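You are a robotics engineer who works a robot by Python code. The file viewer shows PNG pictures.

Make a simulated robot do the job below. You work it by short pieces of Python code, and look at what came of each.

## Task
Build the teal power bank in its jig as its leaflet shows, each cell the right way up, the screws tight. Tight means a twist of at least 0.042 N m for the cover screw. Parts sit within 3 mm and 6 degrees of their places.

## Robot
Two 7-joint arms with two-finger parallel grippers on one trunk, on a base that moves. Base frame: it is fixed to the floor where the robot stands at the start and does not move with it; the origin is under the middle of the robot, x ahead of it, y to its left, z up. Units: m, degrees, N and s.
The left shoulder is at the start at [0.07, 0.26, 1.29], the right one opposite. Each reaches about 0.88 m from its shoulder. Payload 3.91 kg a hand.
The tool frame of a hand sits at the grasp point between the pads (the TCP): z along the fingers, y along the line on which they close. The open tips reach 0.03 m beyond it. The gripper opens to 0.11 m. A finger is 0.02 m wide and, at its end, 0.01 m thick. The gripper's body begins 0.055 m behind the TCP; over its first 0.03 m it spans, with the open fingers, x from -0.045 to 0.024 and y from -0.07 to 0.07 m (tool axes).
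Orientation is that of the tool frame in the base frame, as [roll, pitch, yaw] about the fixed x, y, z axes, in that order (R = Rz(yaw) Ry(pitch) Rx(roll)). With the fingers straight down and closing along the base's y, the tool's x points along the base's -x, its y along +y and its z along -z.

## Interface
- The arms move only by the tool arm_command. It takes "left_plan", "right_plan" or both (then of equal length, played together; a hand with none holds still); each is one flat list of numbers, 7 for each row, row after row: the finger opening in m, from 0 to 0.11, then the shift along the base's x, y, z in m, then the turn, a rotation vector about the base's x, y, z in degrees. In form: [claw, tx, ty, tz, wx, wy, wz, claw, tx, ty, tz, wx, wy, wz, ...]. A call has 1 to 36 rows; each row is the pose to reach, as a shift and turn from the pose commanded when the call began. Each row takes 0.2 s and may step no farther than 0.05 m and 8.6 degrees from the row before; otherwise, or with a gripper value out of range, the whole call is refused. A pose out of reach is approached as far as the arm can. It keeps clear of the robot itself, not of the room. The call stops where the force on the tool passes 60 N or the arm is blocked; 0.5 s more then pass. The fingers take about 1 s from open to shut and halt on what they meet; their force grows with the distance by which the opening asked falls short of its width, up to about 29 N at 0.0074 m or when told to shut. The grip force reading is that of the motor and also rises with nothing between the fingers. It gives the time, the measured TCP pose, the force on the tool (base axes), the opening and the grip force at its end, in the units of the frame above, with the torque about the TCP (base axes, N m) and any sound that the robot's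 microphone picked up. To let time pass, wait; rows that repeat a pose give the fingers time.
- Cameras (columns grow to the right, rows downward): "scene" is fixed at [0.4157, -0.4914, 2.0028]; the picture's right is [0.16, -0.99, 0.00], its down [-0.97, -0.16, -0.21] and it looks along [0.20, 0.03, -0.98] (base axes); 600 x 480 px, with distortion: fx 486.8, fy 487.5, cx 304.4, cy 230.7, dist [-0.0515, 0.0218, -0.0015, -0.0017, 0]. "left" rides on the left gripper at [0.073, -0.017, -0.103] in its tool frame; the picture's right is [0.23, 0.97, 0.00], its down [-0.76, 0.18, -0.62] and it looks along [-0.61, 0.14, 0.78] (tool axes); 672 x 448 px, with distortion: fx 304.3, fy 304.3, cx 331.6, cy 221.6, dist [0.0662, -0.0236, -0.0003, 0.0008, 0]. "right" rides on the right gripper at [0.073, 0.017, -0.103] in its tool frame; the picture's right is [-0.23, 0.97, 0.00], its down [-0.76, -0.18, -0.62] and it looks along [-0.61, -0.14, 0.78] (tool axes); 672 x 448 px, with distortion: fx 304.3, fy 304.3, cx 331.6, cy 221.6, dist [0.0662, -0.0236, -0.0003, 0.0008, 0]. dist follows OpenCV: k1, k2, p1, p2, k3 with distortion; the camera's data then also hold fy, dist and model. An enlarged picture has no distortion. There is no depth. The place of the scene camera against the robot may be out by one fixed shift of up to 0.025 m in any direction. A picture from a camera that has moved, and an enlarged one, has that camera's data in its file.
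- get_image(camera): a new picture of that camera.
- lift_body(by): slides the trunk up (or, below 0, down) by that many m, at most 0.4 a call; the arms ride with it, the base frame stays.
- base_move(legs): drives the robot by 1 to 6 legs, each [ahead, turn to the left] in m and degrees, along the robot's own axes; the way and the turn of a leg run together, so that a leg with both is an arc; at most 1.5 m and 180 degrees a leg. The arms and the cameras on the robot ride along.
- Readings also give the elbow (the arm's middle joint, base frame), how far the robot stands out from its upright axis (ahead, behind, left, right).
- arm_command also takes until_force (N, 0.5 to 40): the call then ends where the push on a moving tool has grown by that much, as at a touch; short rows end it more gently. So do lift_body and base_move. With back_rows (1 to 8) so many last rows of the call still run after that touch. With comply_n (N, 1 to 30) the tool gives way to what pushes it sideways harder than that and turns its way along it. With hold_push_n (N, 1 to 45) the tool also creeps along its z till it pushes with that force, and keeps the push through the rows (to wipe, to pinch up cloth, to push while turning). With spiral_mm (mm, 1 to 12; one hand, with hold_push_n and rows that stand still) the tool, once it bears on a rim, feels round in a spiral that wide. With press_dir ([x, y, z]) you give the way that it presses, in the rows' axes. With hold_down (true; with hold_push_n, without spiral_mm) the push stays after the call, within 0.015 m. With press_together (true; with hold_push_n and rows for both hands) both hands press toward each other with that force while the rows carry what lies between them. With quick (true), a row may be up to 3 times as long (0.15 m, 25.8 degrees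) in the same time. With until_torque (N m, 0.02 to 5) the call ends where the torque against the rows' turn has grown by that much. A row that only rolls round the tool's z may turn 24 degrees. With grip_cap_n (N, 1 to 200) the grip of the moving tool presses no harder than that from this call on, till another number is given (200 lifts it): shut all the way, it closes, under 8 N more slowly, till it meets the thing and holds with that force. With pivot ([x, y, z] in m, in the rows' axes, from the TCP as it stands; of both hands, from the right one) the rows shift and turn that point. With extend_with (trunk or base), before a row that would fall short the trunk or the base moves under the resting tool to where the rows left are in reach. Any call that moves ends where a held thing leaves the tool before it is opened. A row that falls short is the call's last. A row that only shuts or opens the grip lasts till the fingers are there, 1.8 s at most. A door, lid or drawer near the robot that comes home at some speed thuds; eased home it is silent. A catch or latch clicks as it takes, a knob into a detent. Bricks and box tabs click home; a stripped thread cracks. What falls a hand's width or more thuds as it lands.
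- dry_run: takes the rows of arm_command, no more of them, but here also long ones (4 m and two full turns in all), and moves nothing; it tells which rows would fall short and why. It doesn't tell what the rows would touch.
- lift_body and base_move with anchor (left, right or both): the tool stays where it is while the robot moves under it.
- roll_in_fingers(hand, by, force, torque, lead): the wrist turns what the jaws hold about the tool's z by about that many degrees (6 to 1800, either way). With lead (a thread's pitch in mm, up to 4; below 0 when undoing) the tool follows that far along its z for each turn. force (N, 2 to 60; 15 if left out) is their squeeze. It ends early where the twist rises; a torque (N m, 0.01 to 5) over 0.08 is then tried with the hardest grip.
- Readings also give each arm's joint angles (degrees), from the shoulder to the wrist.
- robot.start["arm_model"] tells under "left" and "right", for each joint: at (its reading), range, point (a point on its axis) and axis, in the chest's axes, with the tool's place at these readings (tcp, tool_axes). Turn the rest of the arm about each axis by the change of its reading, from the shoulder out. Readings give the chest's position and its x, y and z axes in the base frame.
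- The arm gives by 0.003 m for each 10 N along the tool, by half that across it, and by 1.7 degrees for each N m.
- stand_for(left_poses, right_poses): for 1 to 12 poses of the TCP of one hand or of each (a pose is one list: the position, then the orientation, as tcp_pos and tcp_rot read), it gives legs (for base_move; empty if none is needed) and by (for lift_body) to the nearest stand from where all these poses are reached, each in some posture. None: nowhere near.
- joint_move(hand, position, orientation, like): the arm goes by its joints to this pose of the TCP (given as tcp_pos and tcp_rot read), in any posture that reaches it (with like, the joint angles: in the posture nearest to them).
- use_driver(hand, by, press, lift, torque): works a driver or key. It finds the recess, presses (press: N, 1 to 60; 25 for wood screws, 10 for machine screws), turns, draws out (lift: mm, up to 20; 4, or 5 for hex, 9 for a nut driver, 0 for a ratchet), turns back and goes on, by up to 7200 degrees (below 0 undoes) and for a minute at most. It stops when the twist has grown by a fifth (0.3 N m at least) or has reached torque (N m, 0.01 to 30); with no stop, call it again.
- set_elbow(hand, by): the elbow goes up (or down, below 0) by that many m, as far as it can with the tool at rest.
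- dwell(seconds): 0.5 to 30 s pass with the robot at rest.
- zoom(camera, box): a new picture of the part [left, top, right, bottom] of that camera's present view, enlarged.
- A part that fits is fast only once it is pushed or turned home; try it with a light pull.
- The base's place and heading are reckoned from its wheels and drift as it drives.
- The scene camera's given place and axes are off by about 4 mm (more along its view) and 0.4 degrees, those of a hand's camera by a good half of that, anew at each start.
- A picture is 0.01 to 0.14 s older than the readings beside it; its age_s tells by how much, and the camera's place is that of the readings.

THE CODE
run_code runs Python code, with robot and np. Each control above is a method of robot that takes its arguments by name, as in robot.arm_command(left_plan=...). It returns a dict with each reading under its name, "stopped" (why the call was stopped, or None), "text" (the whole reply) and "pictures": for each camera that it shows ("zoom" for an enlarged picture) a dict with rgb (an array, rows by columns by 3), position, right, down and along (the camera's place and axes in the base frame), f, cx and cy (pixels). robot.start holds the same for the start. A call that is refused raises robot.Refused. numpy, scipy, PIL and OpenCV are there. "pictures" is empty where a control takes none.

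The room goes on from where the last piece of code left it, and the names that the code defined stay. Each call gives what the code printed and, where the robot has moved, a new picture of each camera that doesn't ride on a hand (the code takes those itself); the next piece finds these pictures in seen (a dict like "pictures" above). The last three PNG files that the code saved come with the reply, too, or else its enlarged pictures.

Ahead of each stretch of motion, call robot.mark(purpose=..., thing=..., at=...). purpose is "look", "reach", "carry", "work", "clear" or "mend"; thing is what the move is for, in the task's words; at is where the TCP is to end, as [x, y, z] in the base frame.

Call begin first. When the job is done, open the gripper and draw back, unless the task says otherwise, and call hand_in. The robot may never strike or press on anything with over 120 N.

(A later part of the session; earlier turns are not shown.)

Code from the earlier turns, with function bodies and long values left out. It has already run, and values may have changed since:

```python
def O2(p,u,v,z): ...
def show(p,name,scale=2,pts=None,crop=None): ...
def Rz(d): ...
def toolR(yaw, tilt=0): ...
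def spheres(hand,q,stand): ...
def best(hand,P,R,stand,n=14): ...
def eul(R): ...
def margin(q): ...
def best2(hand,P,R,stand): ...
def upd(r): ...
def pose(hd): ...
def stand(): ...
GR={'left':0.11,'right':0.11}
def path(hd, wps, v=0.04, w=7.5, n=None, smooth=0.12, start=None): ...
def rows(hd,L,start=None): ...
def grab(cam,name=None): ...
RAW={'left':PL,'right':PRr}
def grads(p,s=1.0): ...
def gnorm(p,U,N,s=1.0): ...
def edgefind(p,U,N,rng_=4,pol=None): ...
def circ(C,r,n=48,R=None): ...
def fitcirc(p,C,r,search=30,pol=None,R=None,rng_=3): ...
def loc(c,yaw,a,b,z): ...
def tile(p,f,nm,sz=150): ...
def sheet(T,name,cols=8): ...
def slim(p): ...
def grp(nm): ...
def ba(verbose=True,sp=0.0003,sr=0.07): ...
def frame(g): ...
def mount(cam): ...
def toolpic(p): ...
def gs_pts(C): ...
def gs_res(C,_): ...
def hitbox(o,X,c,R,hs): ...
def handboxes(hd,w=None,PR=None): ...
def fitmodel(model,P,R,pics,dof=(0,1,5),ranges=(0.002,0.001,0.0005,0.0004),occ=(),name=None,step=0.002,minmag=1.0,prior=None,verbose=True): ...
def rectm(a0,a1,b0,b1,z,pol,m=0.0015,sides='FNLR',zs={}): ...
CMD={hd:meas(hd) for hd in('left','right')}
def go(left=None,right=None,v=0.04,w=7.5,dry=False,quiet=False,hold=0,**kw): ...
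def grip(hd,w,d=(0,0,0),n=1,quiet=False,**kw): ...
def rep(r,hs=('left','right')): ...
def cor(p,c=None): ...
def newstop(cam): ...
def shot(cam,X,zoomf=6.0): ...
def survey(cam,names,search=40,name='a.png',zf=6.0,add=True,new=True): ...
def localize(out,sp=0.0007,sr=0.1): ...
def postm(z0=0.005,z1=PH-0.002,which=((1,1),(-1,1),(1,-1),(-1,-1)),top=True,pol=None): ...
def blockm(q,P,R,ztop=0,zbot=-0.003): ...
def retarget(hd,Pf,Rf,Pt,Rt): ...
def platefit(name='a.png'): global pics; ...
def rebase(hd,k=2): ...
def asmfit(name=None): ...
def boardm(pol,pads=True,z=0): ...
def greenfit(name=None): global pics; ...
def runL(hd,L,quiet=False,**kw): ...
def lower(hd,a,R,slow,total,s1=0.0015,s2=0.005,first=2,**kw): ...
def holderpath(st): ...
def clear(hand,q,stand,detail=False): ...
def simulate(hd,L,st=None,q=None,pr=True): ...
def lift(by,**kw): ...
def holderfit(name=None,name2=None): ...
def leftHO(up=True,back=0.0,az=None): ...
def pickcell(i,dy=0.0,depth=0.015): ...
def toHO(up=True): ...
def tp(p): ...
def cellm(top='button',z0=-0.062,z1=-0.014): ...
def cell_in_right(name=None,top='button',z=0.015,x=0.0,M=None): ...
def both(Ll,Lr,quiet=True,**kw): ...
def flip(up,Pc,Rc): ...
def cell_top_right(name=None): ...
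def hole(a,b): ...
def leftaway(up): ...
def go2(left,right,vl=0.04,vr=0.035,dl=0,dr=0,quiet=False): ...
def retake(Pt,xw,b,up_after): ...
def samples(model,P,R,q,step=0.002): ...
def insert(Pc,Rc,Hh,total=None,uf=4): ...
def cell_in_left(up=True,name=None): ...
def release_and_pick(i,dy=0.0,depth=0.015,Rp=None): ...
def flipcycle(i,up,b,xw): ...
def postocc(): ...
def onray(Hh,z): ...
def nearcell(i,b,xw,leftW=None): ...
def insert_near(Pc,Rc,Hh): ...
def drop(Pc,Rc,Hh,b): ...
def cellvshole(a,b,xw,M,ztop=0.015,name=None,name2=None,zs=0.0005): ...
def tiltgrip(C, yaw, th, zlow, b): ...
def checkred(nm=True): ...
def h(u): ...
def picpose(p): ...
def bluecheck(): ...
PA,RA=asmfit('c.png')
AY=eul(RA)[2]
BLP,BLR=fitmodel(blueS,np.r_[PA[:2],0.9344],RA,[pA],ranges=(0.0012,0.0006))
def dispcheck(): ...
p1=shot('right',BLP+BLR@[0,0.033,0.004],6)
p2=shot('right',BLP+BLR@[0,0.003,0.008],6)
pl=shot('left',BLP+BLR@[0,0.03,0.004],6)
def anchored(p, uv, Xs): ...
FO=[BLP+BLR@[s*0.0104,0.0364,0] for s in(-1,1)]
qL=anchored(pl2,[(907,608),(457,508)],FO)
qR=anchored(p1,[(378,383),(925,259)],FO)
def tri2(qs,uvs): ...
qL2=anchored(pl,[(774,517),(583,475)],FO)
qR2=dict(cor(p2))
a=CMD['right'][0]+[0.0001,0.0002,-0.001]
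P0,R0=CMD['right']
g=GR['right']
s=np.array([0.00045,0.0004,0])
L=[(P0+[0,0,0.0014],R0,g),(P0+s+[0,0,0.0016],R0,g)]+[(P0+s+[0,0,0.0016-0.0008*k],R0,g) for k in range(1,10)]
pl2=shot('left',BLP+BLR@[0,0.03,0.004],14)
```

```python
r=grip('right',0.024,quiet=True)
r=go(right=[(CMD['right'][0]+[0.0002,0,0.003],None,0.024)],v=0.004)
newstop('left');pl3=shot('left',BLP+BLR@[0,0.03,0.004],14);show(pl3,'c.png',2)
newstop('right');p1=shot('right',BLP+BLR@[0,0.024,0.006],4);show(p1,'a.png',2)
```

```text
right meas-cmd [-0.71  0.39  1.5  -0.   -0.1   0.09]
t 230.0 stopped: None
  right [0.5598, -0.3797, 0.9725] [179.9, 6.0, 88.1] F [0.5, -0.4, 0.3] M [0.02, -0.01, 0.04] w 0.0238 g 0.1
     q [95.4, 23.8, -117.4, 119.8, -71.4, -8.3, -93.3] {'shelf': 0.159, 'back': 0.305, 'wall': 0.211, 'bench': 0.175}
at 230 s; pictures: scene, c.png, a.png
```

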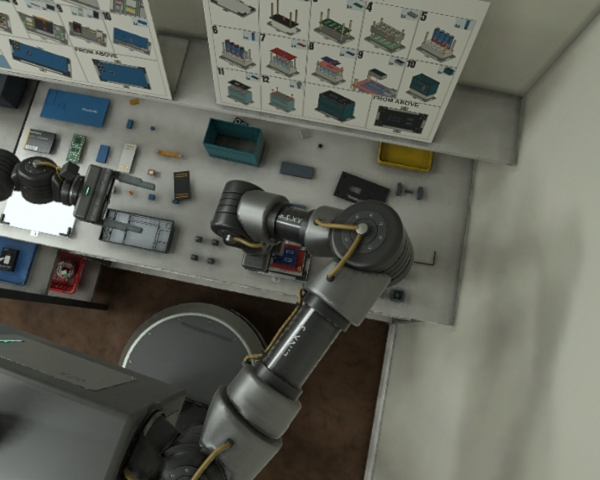

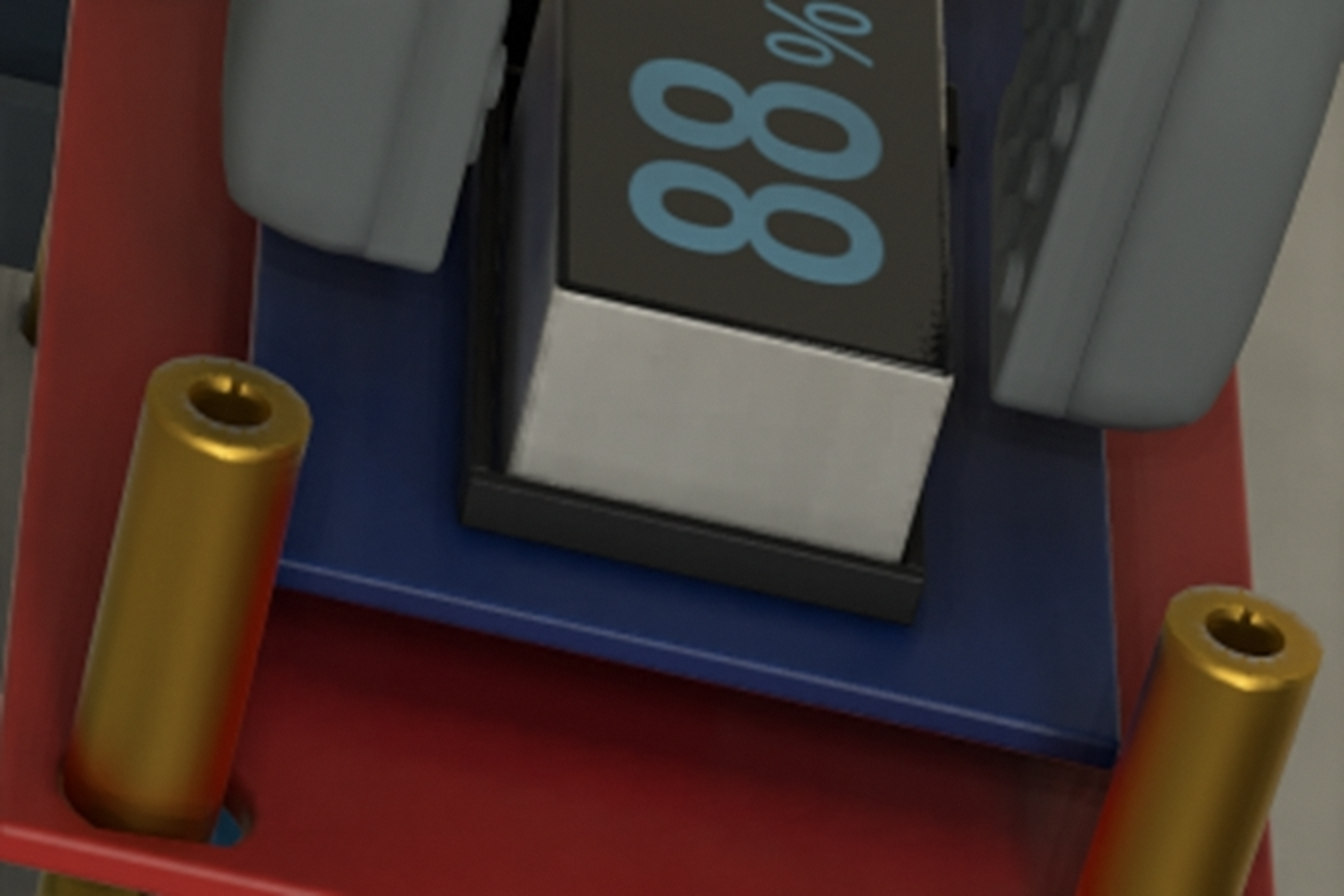

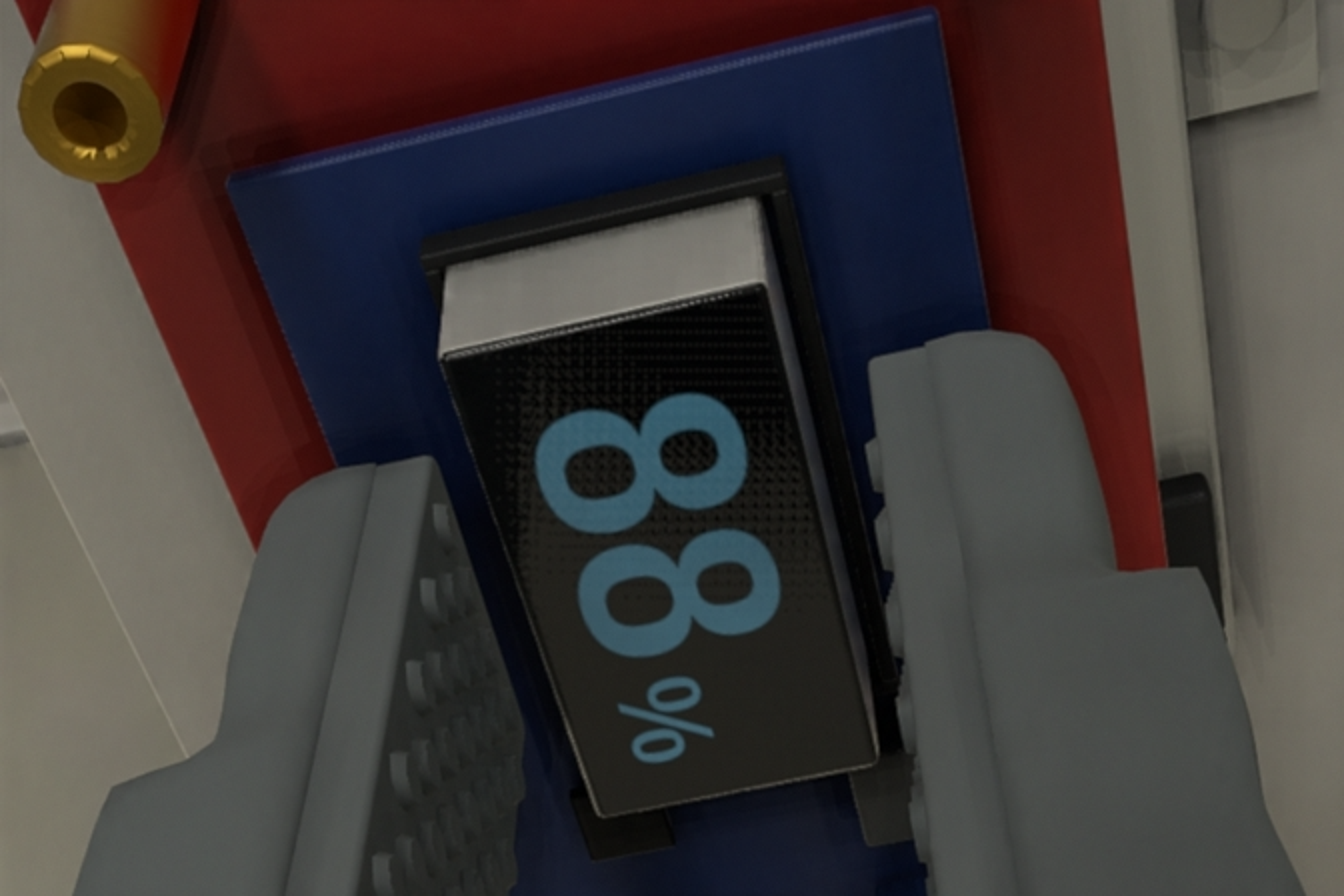

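```python
robot.mark(purpose='work',thing='display',at=[float(x) for x in CMD['right'][0]-[0,0,0.001]])
r=grip('right',0.008)
a=CMD['right'][0]+[0.0002,0,-0.001]
r=lower('right',a,CMD['right'][1],0.006,0.006,s1=0.001,first=1,until_force=10)
newstop('left');pl3=shot('left',BLP+BLR@[0,0.03,0.004],14);show(pl3,'c.png',2)
newstop('right');p1=shot('right',BLP+BLR@[0,0.024,0.006],4);show(p1,'a.png',2)
```

```text
t 231.0 stopped: None
  right [0.56, -0.3795, 0.9724] [179.9, 6.0, 88.1] F [0.6, 0.6, 0.6] M [-0.04, -0.03, 0.01] w 0.0168 g 26.4
     q [95.4, 23.8, -117.4, 119.8, -71.4, -8.3, -93.3] {'shelf': 0.159, 'back': 0.305, 'wall': 0.211, 'bench': 0.175}
t 232.6 stopped: stopped in row 5 (right hand): the force on the tool changed by as much as was asked; the commanded pose now lies on the row's line, as far along as the tool got
  right [0.562, -0.3809, 0.9725] [179.9, 6.0, 88.1] F [-0.1, -0.5, 0.3] M [-0.01, 0.03, -0.03] w 0.0168 g 26.2
     q [95.4, 24.0, -117.4, 119.7, -71.5, -8.3, -93.6] {'shelf': 0.158, 'back': 0.304, 'wall': 0.21, 'bench': 0.175}
  > heard: snap
at 233 s; pictures: scene, c.png, a.png
```

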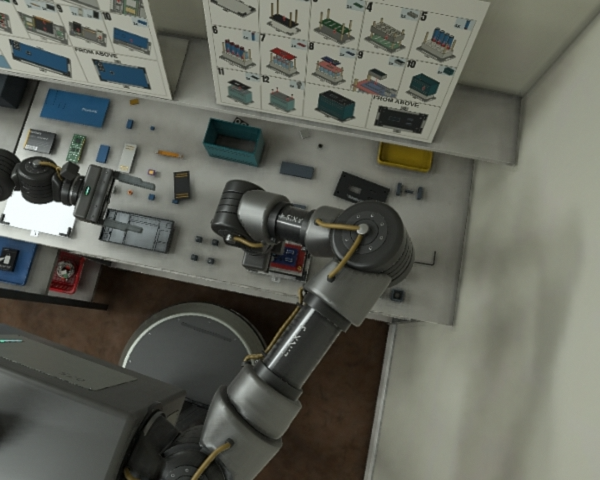

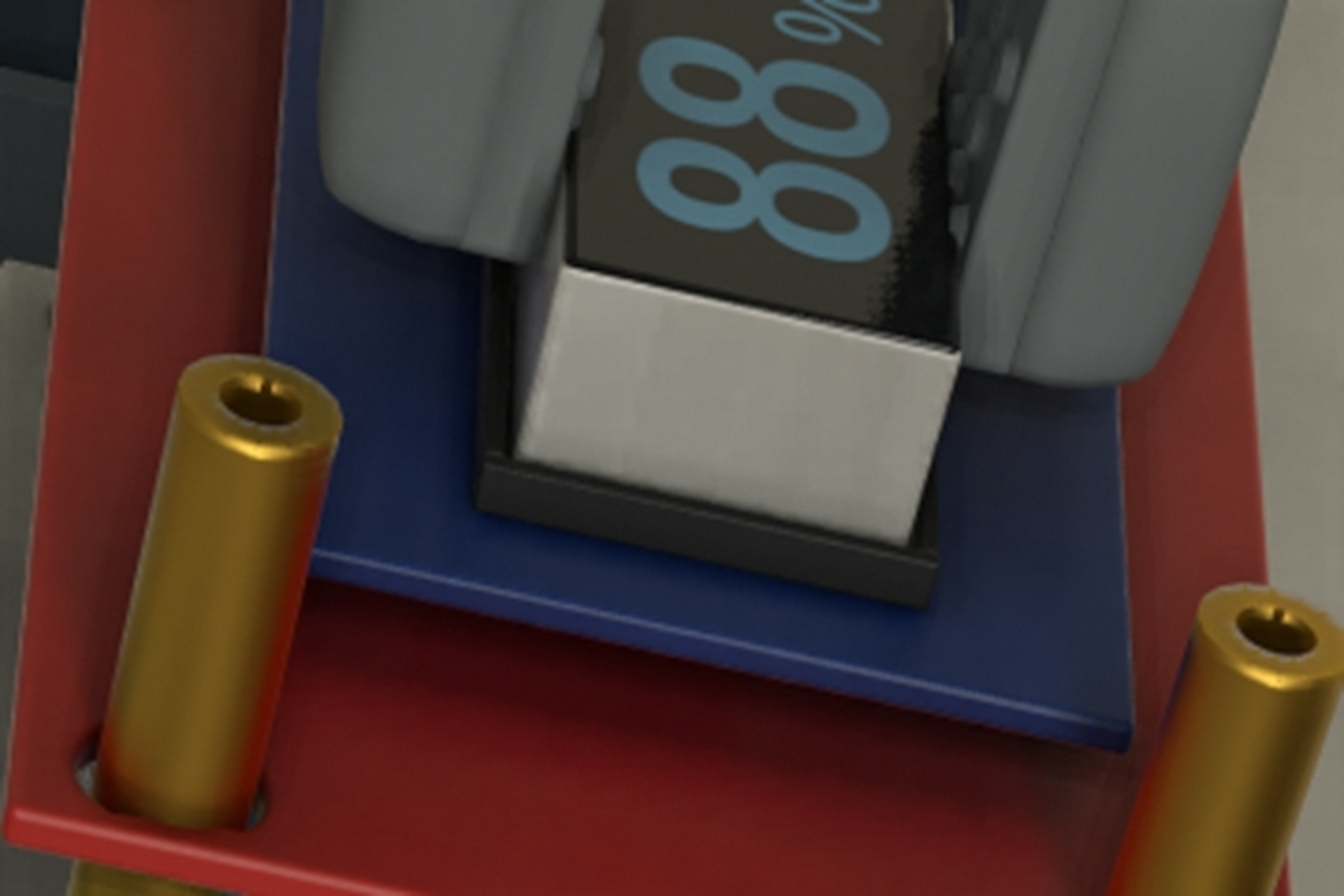

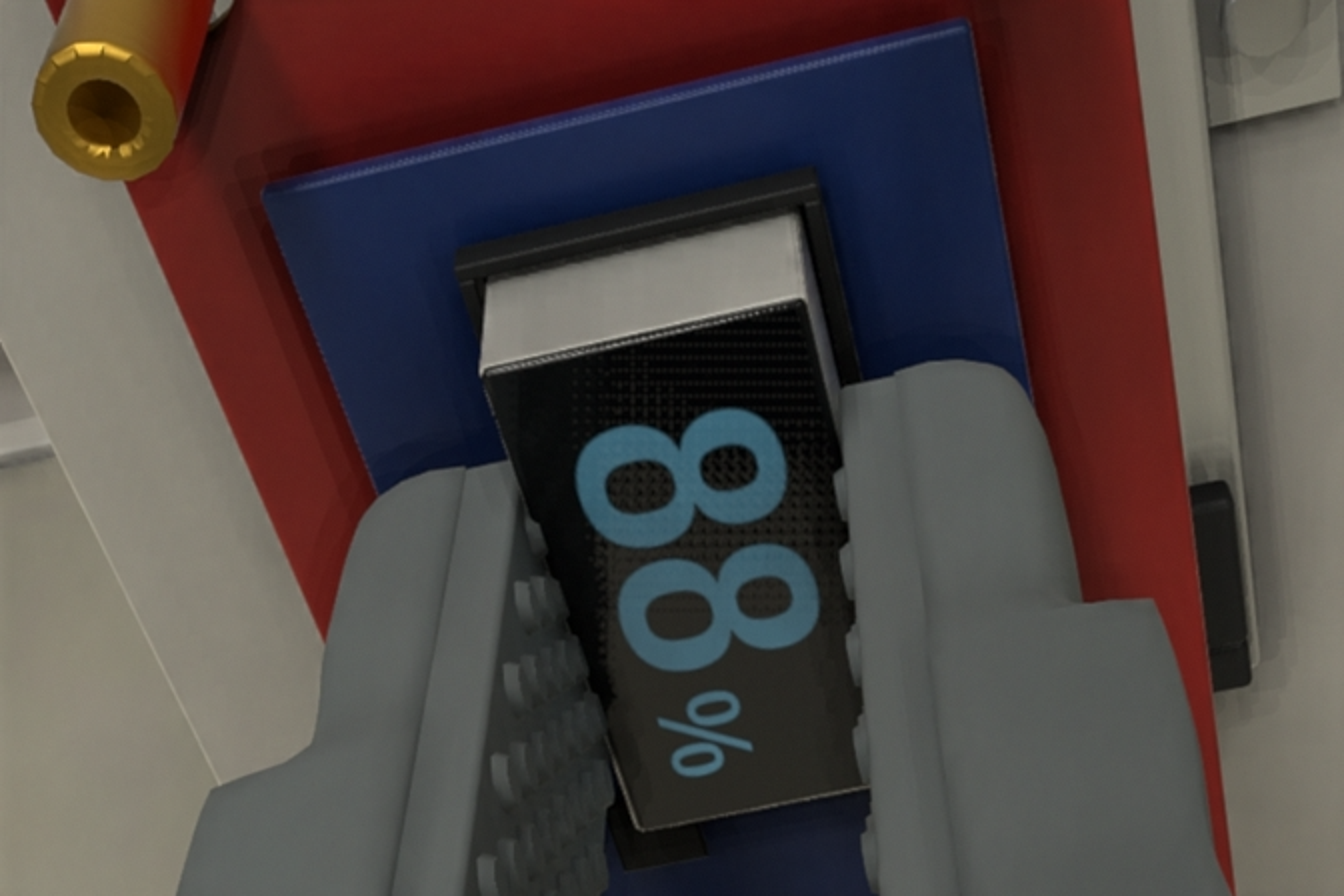

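```python
SH0=np.array([0.8175,-0.246,0.9376])
psh=shot('scene',SH0-[0,0,0.03],6);show(psh,'b.png',2)
shellS=rectm(-.033,.033,-.062,.062,0,(1,0,0),sides='FL')+[('seg',(-.033,-.06,-0.088),(-.033,.06,-0.088),(-1,0,0),(1,0,0)),('seg',(-.031,-.062,-0.088),(.031,-.062,-0.088),(0,-1,0),(1,0,0))]
SP,SR=fitmodel(shellS,SH0,Rz(-3.7),[psh],dof=(0,1,5),ranges=(0.003,0.0015,0.0007),name='a.png')
po=shot('scene',[0.80,-0.08,0.85],3.5);show(po,'c.png',2)
```

```text
fit [ 0.8168 -0.2475  0.9376] rpy [ 0.    0.   -4.05] n 152 med 0.040 mm sd [0.04 0.05 0.06] 
   per edge {0: -0.69, 1: 0.03, 2: -0.01, 3: 0.54}
at 233 s; pictures: b.png, a.png, c.png
```

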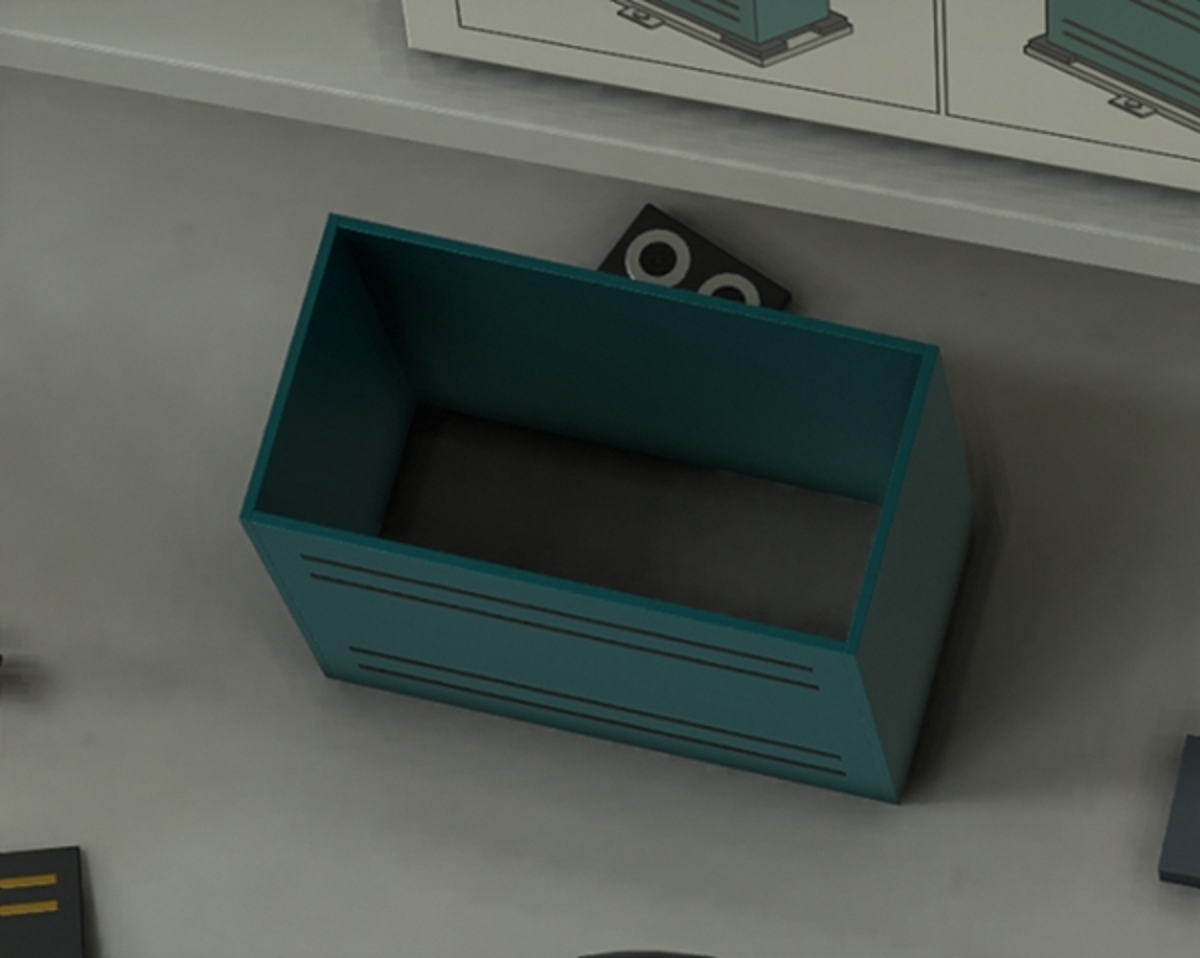

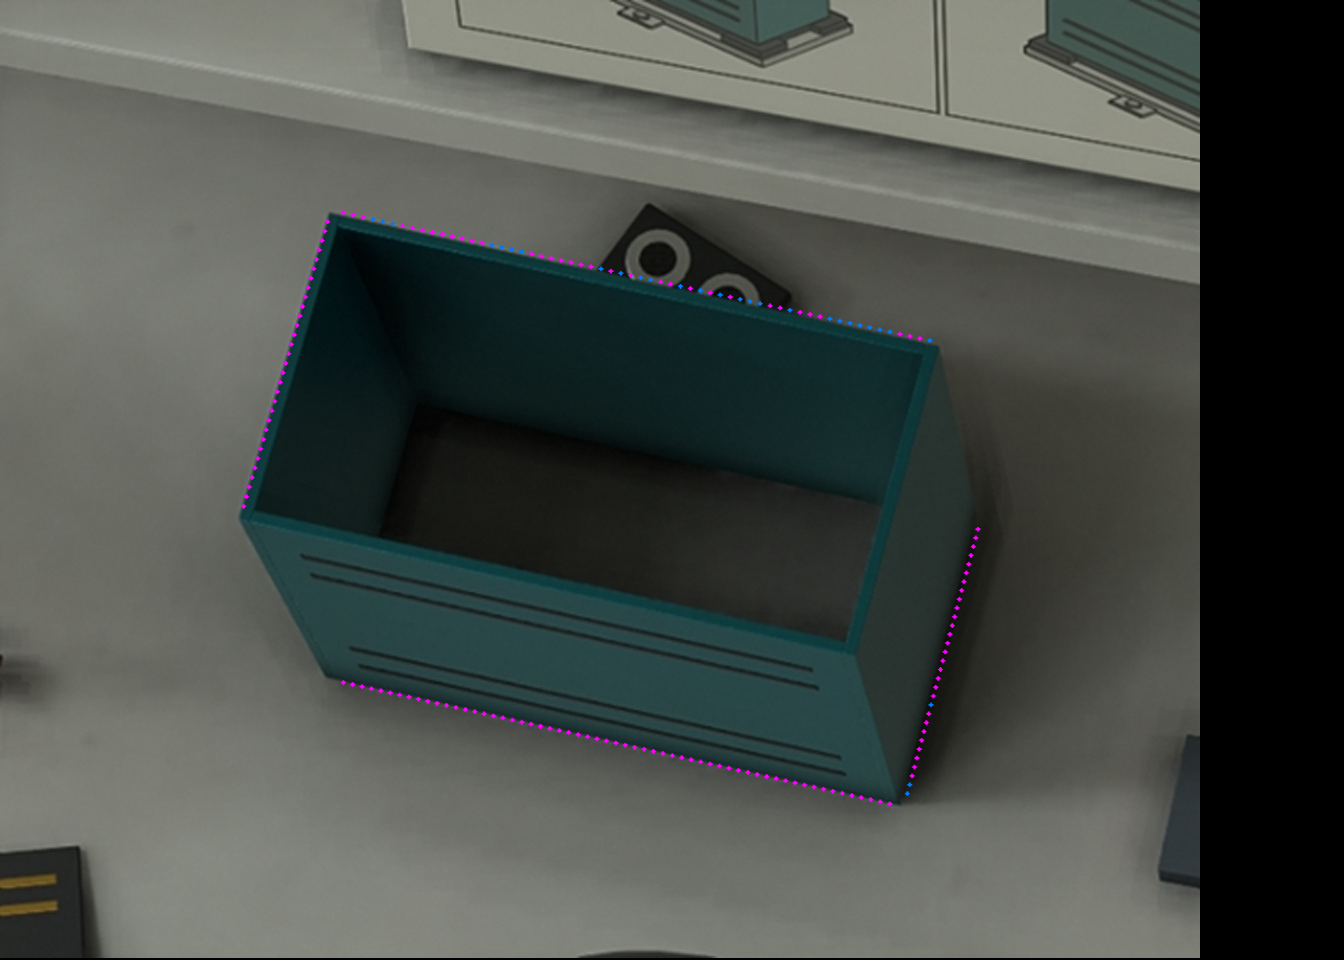

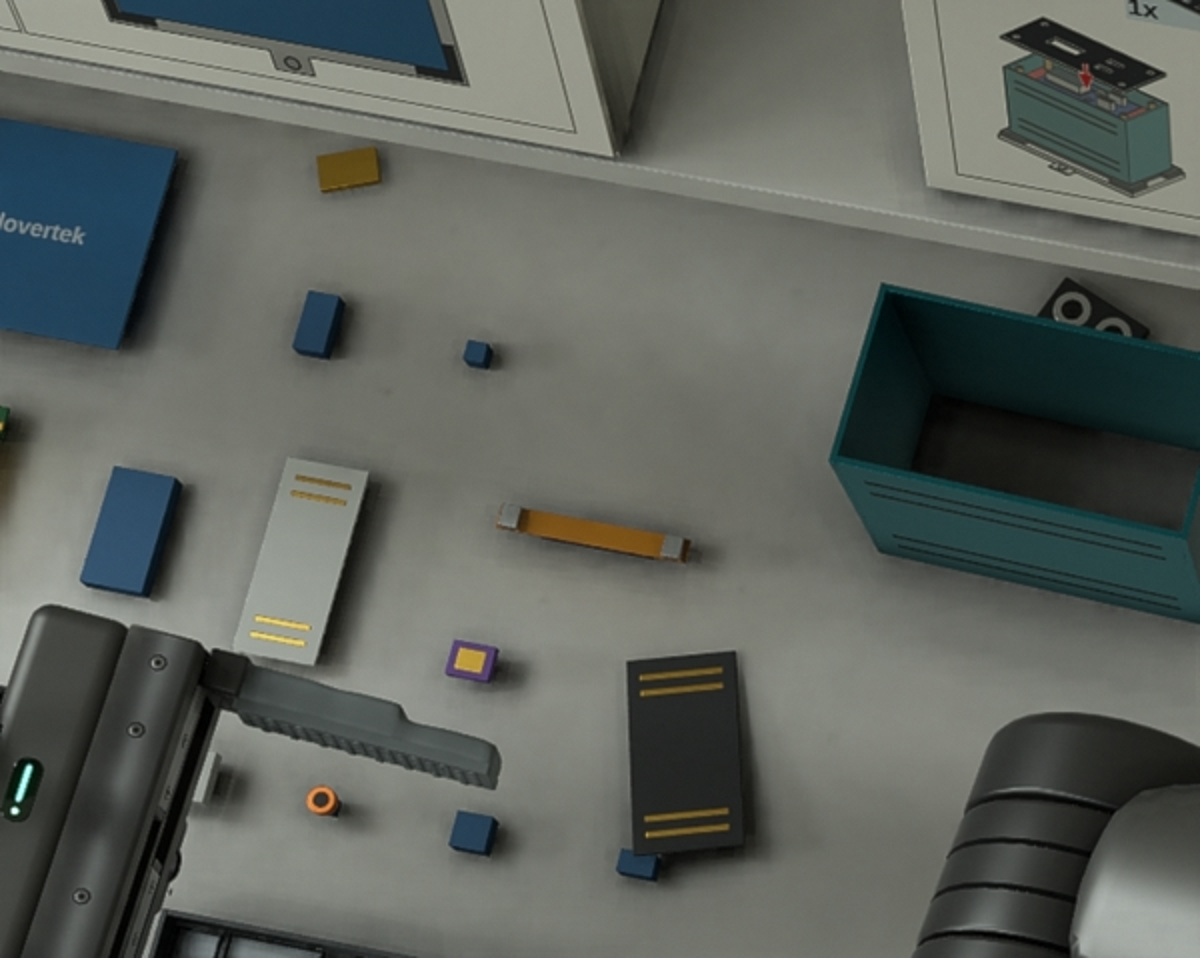

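```python
qs=cor(psh);C=np.array([O2(qs,u,v,0.9376) for u,v in[(330,213),(939,346),(857,653),(240,517)]]);print(C.mean(0),[round(np.linalg.norm(C[i]-C[(i+1)%4]),4) for i in range(4)],np.degrees(np.arctan2(*(C[0]+C[1]-C[2]-C[3])[1::-1])))
print('black part',O2(qs,650,205,0.856),O2(qs,790,298,0.856))
SP=np.r_[C.mean(0)[:2],0.9376];SY=-3.75
def shellplan(th,zg,b):
    Rs_=toolR(-90+SY,th);Gs=loc(SP,SY,0,b,zg);Ra=toolR(-90+AY,th);Ga=loc(PA,AY,0,b,zg+0.0104)
    app=[(loc(SP,SY,-0.03,0.13,zg+0.04),Rs_,0.086),(loc(SP,SY,0,0.10,zg+0.012),Rs_,0.086),(Gs,Rs_,0.086)]
    car=[(Gs+[-0.002,0,0.012],Rs_,0.05),((0.72,-0.25,zg+0.03),Rs_,0.05),((0.63,-0.31,zg+0.11),Ra,0.05),(Ga+[0,0,0.11],Ra,0.05),(Ga,Ra,0.05)]
    return app,car
for cz in (1.31,1.24,1.18):
    st=list(stand());dz=cz-st[3];st[3]=cz
    for th in (58,66,74):
        app,car=shellplan(th,0.912,0.018)
        S0=(CMD['left'][0]+[0,0,dz],CMD['left'][1])
        L1=path('left',app,0.035,start=S0);L2=path('left',car,0.035,start=L1[-1][:2])
        print(cz,th);q1=simulate('left',L1,st=st);simulate('left',L2,st=st,q=q1)
```

```text
[ 0.8164 -0.2475  0.9376] [np.float64(0.1235), np.float64(0.065), np.float64(0.1238), np.float64(0.0652)] -3.9301133164677498
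black part [ 0.9005 -0.2312  0.856 ] [ 0.8844 -0.2644  0.856 ]
1.31 58
sim left [  70.   10. -105.   47.  -17.   35. -121.] err 0.0000 min margin 27 {'shelf': -0.027, 'back': 0.054, 'wall': 0.632, 'bench': 0.075}
sim left [  62.    2. -104.   88.  -12.  -16. -113.] err 0.0000 min margin 25 {'shelf': -0.014, 'back': 0.057, 'wall': 0.473, 'bench': 0.082}
1.31 66
sim left [  66.   10. -102.   43.  -10.   41. -121.] err 0.0000 min margin 27 {'shelf': -0.002, 'back': 0.054, 'wall': 0.65, 'bench': 0.065}
sim left [  57.    5. -102.   87.   -4.  -11. -120.] err 0.0000 min margin 28 {'shelf': 0.008, 'back': 0.057, 'wall': 0.49, 'bench': 0.072}
1.31 74
sim left [  62.    8.  -99.   37.   -4.   49. -121.] err 0.0000 min margin 27 {'shelf': 0.006, 'back': 0.054, 'wall': 0.659, 'bench': 0.053}
sim left [  52.    6. -101.   85.    3.   -4. -126.] err 0.0000 min margin 29 {'shelf': 0.032, 'back': 0.057, 'wall': 0.5, 'bench': 0.061}
1.24 58
sim left [  76.   15. -102.   60.  -20.   30. -117.] err 0.0000 min margin 26 {'shelf': -0.026, 'back': 0.054, 'wall': 0.632, 'bench': 0.075}
sim left [  70.    3. -102.   97.  -18.  -20. -103.] err 0.0000 min margin 26 {'shelf': -0.014, 'back': 0.057, 'wall': 0.473, 'bench': 0.082}
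1.24 66
sim left [  72.   16. -100.   58.  -14.   34. -117.] err 0.0000 min margin 26 {'shelf': -0.0, 'back': 0.054, 'wall': 0.65, 'bench': 0.065}
sim left [  65.    6. -101.   96.   -9.  -17. -112.] err 0.0000 min margin 29 {'shelf': 0.01, 'back': 0.057, 'wall': 0.49, 'bench': 0.072}
1.24 74
sim left [  68.   16.  -97.   55.   -7.   40. -118.] err 0.0000 min margin 27 {'shelf': 0.015, 'back': 0.053, 'wall': 0.659, 'bench': 0.053}
sim left [  59.    7.  -99.   95.   -1.  -12. -120.] err 0.0000 min margin 30 {'shelf': 0.032, 'back': 0.057, 'wall': 0.5, 'bench': 0.061}
1.18 58
sim left [  82.   17. -100.   67.  -24.   28. -112.] err 0.0000 min margin 26 {'shelf': -0.023, 'back': 0.054, 'wall': 0.632, 'bench': 0.04}
sim left [ 78.   3. -99. 102. -22. -21. -94.] err 0.0000 min margin 26 {'shelf': -0.012, 'back': 0.057, 'wall': 0.473, 'bench': 0.082}
1.18 66
sim left [  78.   19.  -98.   66.  -17.   31. -113.] err 0.0000 min margin 26 {'shelf': 0.003, 'back': 0.054, 'wall': 0.65, 'bench': 0.039}
sim left [  72.    6.  -98.  102.  -13.  -20. -103.] err 0.0000 min margin 29 {'shelf': 0.014, 'back': 0.057, 'wall': 0.49, 'bench': 0.072}
1.18 74
sim left [  73.   20.  -96.   64.  -10.   35. -114.] err 0.0000 min margin 26 {'shelf': 0.018, 'back': 0.054, 'wall': 0.659, 'bench': 0.039}
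sim left [  66.    8.  -98.  102.   -4.  -17. -113.] err 0.0000 min margin 31 {'shelf': 0.032, 'back': 0.057, 'wall': 0.5, 'bench': 0.061}
at 233 s; pictures: none, as the robot has not moved
```

```python
SY=-3.95
def shellplan(th,zg,b):
    Rs_=toolR(-90+SY,th);Gs=loc(SP,SY,0,b,zg);Ra=toolR(-90+AY,th);Ga=loc(PA,AY,0,b,zg+0.0104)
    app=[(loc(SP,SY,-0.09,0.15,zg+0.035),Rs_,0.086),(loc(SP,SY,0,0.125,zg+0.008),Rs_,0.086),(Gs,Rs_,0.086)]
    car=[(Gs+[-0.002,0,0.012],Rs_,0.05),((0.72,-0.25,zg+0.03),Rs_,0.05),((0.63,-0.29,zg+0.115),Ra,0.05),(Ga+[0,0,0.105],Ra,0.05),(Ga,Ra,0.05)]
    return app,car
app,car=shellplan(77,0.912,0.02)
L1=path('left',app,0.035,start=CMD['left']);L2=path('left',car,0.035,start=L1[-1][:2]);q1=simulate('left',L1);simulate('left',L2,q=q1);print(len(L1))
CP=np.array([0.756,-0.568,0.8555]);CY=-12.65
P0=CMD['right'][0]
for th in (40,46,52,58):
    Gc,Rc=tiltgrip(CP,CY,th,0.8506,0.0)
    w1=[(P0+[0,-0.003,0.03],None,0.04),((0.66,-0.52,0.985),toolR(82,th*0.7),0.08),(Gc+[-0.025,0,0.035],Rc,0.082),(Gc+[0,0,0.02],Rc,0.082),(Gc,Rc,0.082)]
    La=path('right',w1,0.04,start=CMD['right']);print(th,Gc);q1=simulate('right',La)
    Hc,Rh=tiltgrip(PA,AY,th,0.9490,0.0)
    w2=[(Gc+[-0.004,0,0.025],Rc,0.05),((0.66,-0.52,0.985),None,0.05),(Hc+[0.01,-0.01,0.025],Rh,0.05),(Hc,Rh,0.05)]
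    Lb=path('right',w2,0.04,start=La[-1][:2]);simulate('right',Lb,q=q1)
```

```text
sim left [  59.    6.  -98.   30.   -2.   55. -122.] err 0.0000 min margin 27 {'shelf': 0.033, 'back': 0.052, 'wall': 0.662, 'bench': 0.049}
sim left [  50.    6. -101.   82.    5.   -0. -129.] err 0.0000 min margin 29 {'shelf': 0.036, 'back': 0.057, 'wall': 0.503, 'bench': 0.056}
13
40 [ 0.7535 -0.5793  0.88  ]
sim right [  70.   25. -126.   18.  -28.   70. -145.] err 0.0000 min margin 12 {'shelf': 0.035, 'back': 0.123, 'wall': 0.082, 'bench': 0.063}
sim right [  67.   58.  -84.  111.  -54.   13. -136.] err 0.0000 min margin 12 {'shelf': 0.033, 'back': 0.125, 'wall': 0.053, 'bench': 0.072}
46 [ 0.7528 -0.5823  0.8786]
sim right [  65.   26. -128.   12.    0.   78. -122.] err 0.0024 min margin 9 {'shelf': 0.041, 'back': 0.125, 'wall': 0.076, 'bench': 0.057}
sim right [ 101.   50. -144.  110.  -10.   23. -129.] err 0.0000 min margin 3 {'shelf': 0.038, 'back': 0.126, 'wall': 0.069, 'bench': 0.065}
52 [ 0.7522 -0.5851  0.8769]
sim right [  67.   32. -123.   26.   -0.   74. -124.] err 0.0160 min margin 12 {'shelf': 0.046, 'back': 0.141, 'wall': 0.069, 'bench': 0.053}
sim right [  96.   54. -140.  107.   -9.   29. -131.] err 0.0110 min margin 7 {'shelf': 0.043, 'back': 0.139, 'wall': 0.059, 'bench': 0.061}
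58 [ 0.7516 -0.5877  0.875 ]
sim right [  60.   26. -115.    7.    0.   87. -126.] err 0.0340 min margin 5 {'shelf': 0.051, 'back': 0.146, 'wall': 0.054, 'bench': 0.047}
sim right [  89.   56. -133.  104.   -9.   35. -134.] err 0.0291 min margin 5 {'shelf': 0.048, 'back': 0.142, 'wall': 0.052, 'bench': 0.054}
at 233 s; pictures: none, as the robot has not moved
```

```python
for th in (15,22,28,33,38):
    Gc,Rc=tiltgrip(CP,CY,th,0.8506,0.0)
    w1=[(P0+[0,-0.003,0.03],None,0.04),((0.66,-0.52,0.975),toolR(82,th*0.9),0.08),(Gc+[-0.025,0,0.028],Rc,0.082),(Gc+[0,0,0.014],Rc,0.082),(Gc,Rc,0.082)]
    La=path('right',w1,0.04,start=CMD['right']);print(th,Gc);q1=simulate('right',La)
    Hc,Rh=tiltgrip(PA,AY,th,0.9490,0.0)
    w2=[(Gc+[-0.004,0,0.014],Rc,0.05),((0.70,-0.55,0.93),None,0.05),(Hc+[0.03,-0.04,0.025],Rh,0.05),(Hc,Rh,0.05)]
    Lb=path('right',w2,0.04,start=La[-1][:2]);simulate('right',Lb,q=q1)
    C_,r_=spheres('right',q1,stand());print(np.c_[C_,r_][8:].round(3).tolist())
```

```text
15 [ 0.7564 -0.5662  0.8822]
sim right [  80.   25. -123.   41.  -49.   34. -148.] err 0.0000 min margin 12 {'shelf': 0.001, 'back': 0.114, 'wall': 0.105, 'bench': 0.082}
sim right [  90.   44. -109.  120.  -59.   -3. -114.] err 0.0000 min margin 23 {'shelf': 0.002, 'back': 0.117, 'wall': 0.094, 'bench': 0.091}
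[[0.696, -0.587, 1.153, 0.052], [0.723, -0.574, 1.131, 0.044], [0.732, -0.607, 1.144, 0.044], [0.729, -0.62, 1.063, 0.036], [0.763, -0.609, 1.068, 0.036], [0.748, -0.602, 1.017, 0.045], [0.785, -0.518, 1.012, 0.028], [0.717, -0.58, 0.964, 0.032], [0.786, -0.595, 0.964, 0.032]]
22 [ 0.7556 -0.5699  0.8822]
sim right [  79.   27. -123.   37.  -45.   42. -150.] err 0.0000 min margin 12 {'shelf': 0.009, 'back': 0.117, 'wall': 0.094, 'bench': 0.079}
sim right [  87.   49. -106.  118.  -55.    1. -121.] err 0.0000 min margin 22 {'shelf': 0.01, 'back': 0.12, 'wall': 0.078, 'bench': 0.088}
[[0.688, -0.608, 1.144, 0.052], [0.716, -0.598, 1.122, 0.044], [0.722, -0.63, 1.135, 0.044], [0.723, -0.644, 1.055, 0.036], [0.757, -0.635, 1.062, 0.036], [0.744, -0.621, 1.012, 0.045], [0.78, -0.538, 1.018, 0.028], [0.714, -0.593, 0.961, 0.032], [0.783, -0.609, 0.961, 0.032]]
28 [ 0.7548 -0.5731  0.8818]
sim right [  77.   27. -123.   33.  -41.   50. -150.] err 0.0000 min margin 12 {'shelf': 0.017, 'back': 0.119, 'wall': 0.086, 'bench': 0.075}
sim right [  83.   53. -103.  117.  -52.    5. -126.] err 0.0000 min margin 21 {'shelf': 0.019, 'back': 0.122, 'wall': 0.066, 'bench': 0.084}
[[0.681, -0.624, 1.133, 0.052], [0.709, -0.616, 1.11, 0.044], [0.714, -0.648, 1.125, 0.044], [0.718, -0.664, 1.045, 0.036], [0.752, -0.656, 1.054, 0.036], [0.74, -0.637, 1.005, 0.045], [0.776, -0.555, 1.021, 0.028], [0.712, -0.604, 0.957, 0.032], [0.78, -0.62, 0.957, 0.032]]
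33 [ 0.7543 -0.5758  0.8812]
sim right [  75.   27. -124.   28.  -37.   58. -149.] err 0.0000 min margin 12 {'shelf': 0.026, 'back': 0.121, 'wall': 0.082, 'bench': 0.07}
sim right [  79.   55.  -99.  115.  -51.    8. -130.] err 0.0000 min margin 19 {'shelf': 0.028, 'back': 0.124, 'wall': 0.059, 'bench': 0.079}
[[0.675, -0.635, 1.122, 0.052], [0.703, -0.629, 1.098, 0.044], [0.706, -0.661, 1.114, 0.044], [0.715, -0.681, 1.036, 0.036], [0.748, -0.673, 1.046, 0.036], [0.738, -0.65, 0.999, 0.045], [0.773, -0.569, 1.021, 0.028], [0.71, -0.613, 0.952, 0.032], [0.778, -0.629, 0.952, 0.032]]
38 [ 0.7537 -0.5783  0.8804]
sim right [  72.   25. -126.   21.  -31.   66. -147.] err 0.0000 min margin 12 {'shelf': 0.036, 'back': 0.123, 'wall': 0.076, 'bench': 0.065}
sim right [  73.   57.  -92.  113.  -51.   12. -134.] err 0.0000 min margin 15 {'shelf': 0.037, 'back': 0.126, 'wall': 0.053, 'bench': 0.074}
[[0.667, -0.644, 1.106, 0.052], [0.695, -0.642, 1.082, 0.044], [0.697, -0.673, 1.1, 0.044], [0.712, -0.697, 1.024, 0.036], [0.744, -0.688, 1.036, 0.036], [0.735, -0.662, 0.991, 0.045], [0.77, -0.584, 1.021, 0.028], [0.708, -0.622, 0.947, 0.032], [0.776, -0.637, 0.947, 0.032]]
at 233 s; pictures: none, as the robot has not moved
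```

```python
TC=30;Gc,Rc=tiltgrip(CP,CY,TC,0.8506,0.0);Gs=app[-1][0]
w1=[(P0+[0,-0.003,0.028],None,0.036),((0.66,-0.52,0.975),toolR(82,TC*0.9),0.08),(Gc+[-0.03,0,0.034],Rc,0.082),(Gc+[-0.012,0,0.018],Rc,0.082)]
GR0=GR['right'];GR['right']=0.028;La=path('right',w1,0.04,start=CMD['right']);GR['right']=GR0;simulate('right',La)
print(robot.dry_run(left_plan=rows('left',L1,CMD['left']))['text'],robot.dry_run(right_plan=rows('right',La,CMD['right']))['text'])
robot.mark(purpose='clear',thing='display',at=[float(x) for x in P0+[0,0,0.028]])
grip('right',0.028,quiet=True)
robot.mark(purpose='reach',thing='teal shell',at=[float(x) for x in Gs])
r=go2(app,w1,0.032,0.04)
newstop('left');show(RAW['left'],'a.png',2)
newstop('right');show(RAW['right'],'b.png',2)
PA,RA=asmfit('c.png');AY=eul(RA)[2]
```

```text
sim right [  79.   32. -120.   42.  -43.   46. -150.] err 0.0000 min margin 12 {'shelf': 0.022, 'back': 0.132, 'wall': 0.084, 'bench': 0.091}
every row is in reach every row is in reach
left meas-cmd [-3.25 -1.05 -0.3  -0.38  0.31 -0.52]
right meas-cmd [ 1.09 -0.01 -0.88 -0.06  0.19  0.25]
t 236.3 stopped: None
  left [0.8145, -0.2286, 0.9117] [178.7, -77.4, -93.2] F [0.1, -0.4, -0.3] M [0.0, 0.01, 0.02] w 0.0859 g 0.2
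     q [59.2, 5.5, -97.4, 29.4, -2.2, 55.7, -121.9] {'shelf': 0.052, 'back': 0.057, 'wall': 0.661, 'bench': 0.047}
  right [0.7437, -0.5742, 0.8987] [-179.8, -29.9, 77.5] F [-0.5, -0.4, 0.3] M [0.0, 0.01, -0.01] w 0.0814 g 0.1
     q [79.3, 31.6, -120.1, 40.7, -43.6, 46.9, -151.1] {'shelf': 0.019, 'back': 0.129, 'wall': 0.13, 'bench': 0.092}
fit [ 0.5601 -0.3998  0.856 ] rpy [ 0.    0.   -1.92] n 155 med 0.057 mm sd [0.04 0.04 0.04] 
   per edge {0: 0.2, 1: -0.02, 2: -0.03, 3: 0.03, 4: -0.01, 5: -0.07, 6: 0.08, 7: -0.06}
at 236 s; pictures: scene, a.png, b.png, c.png
```

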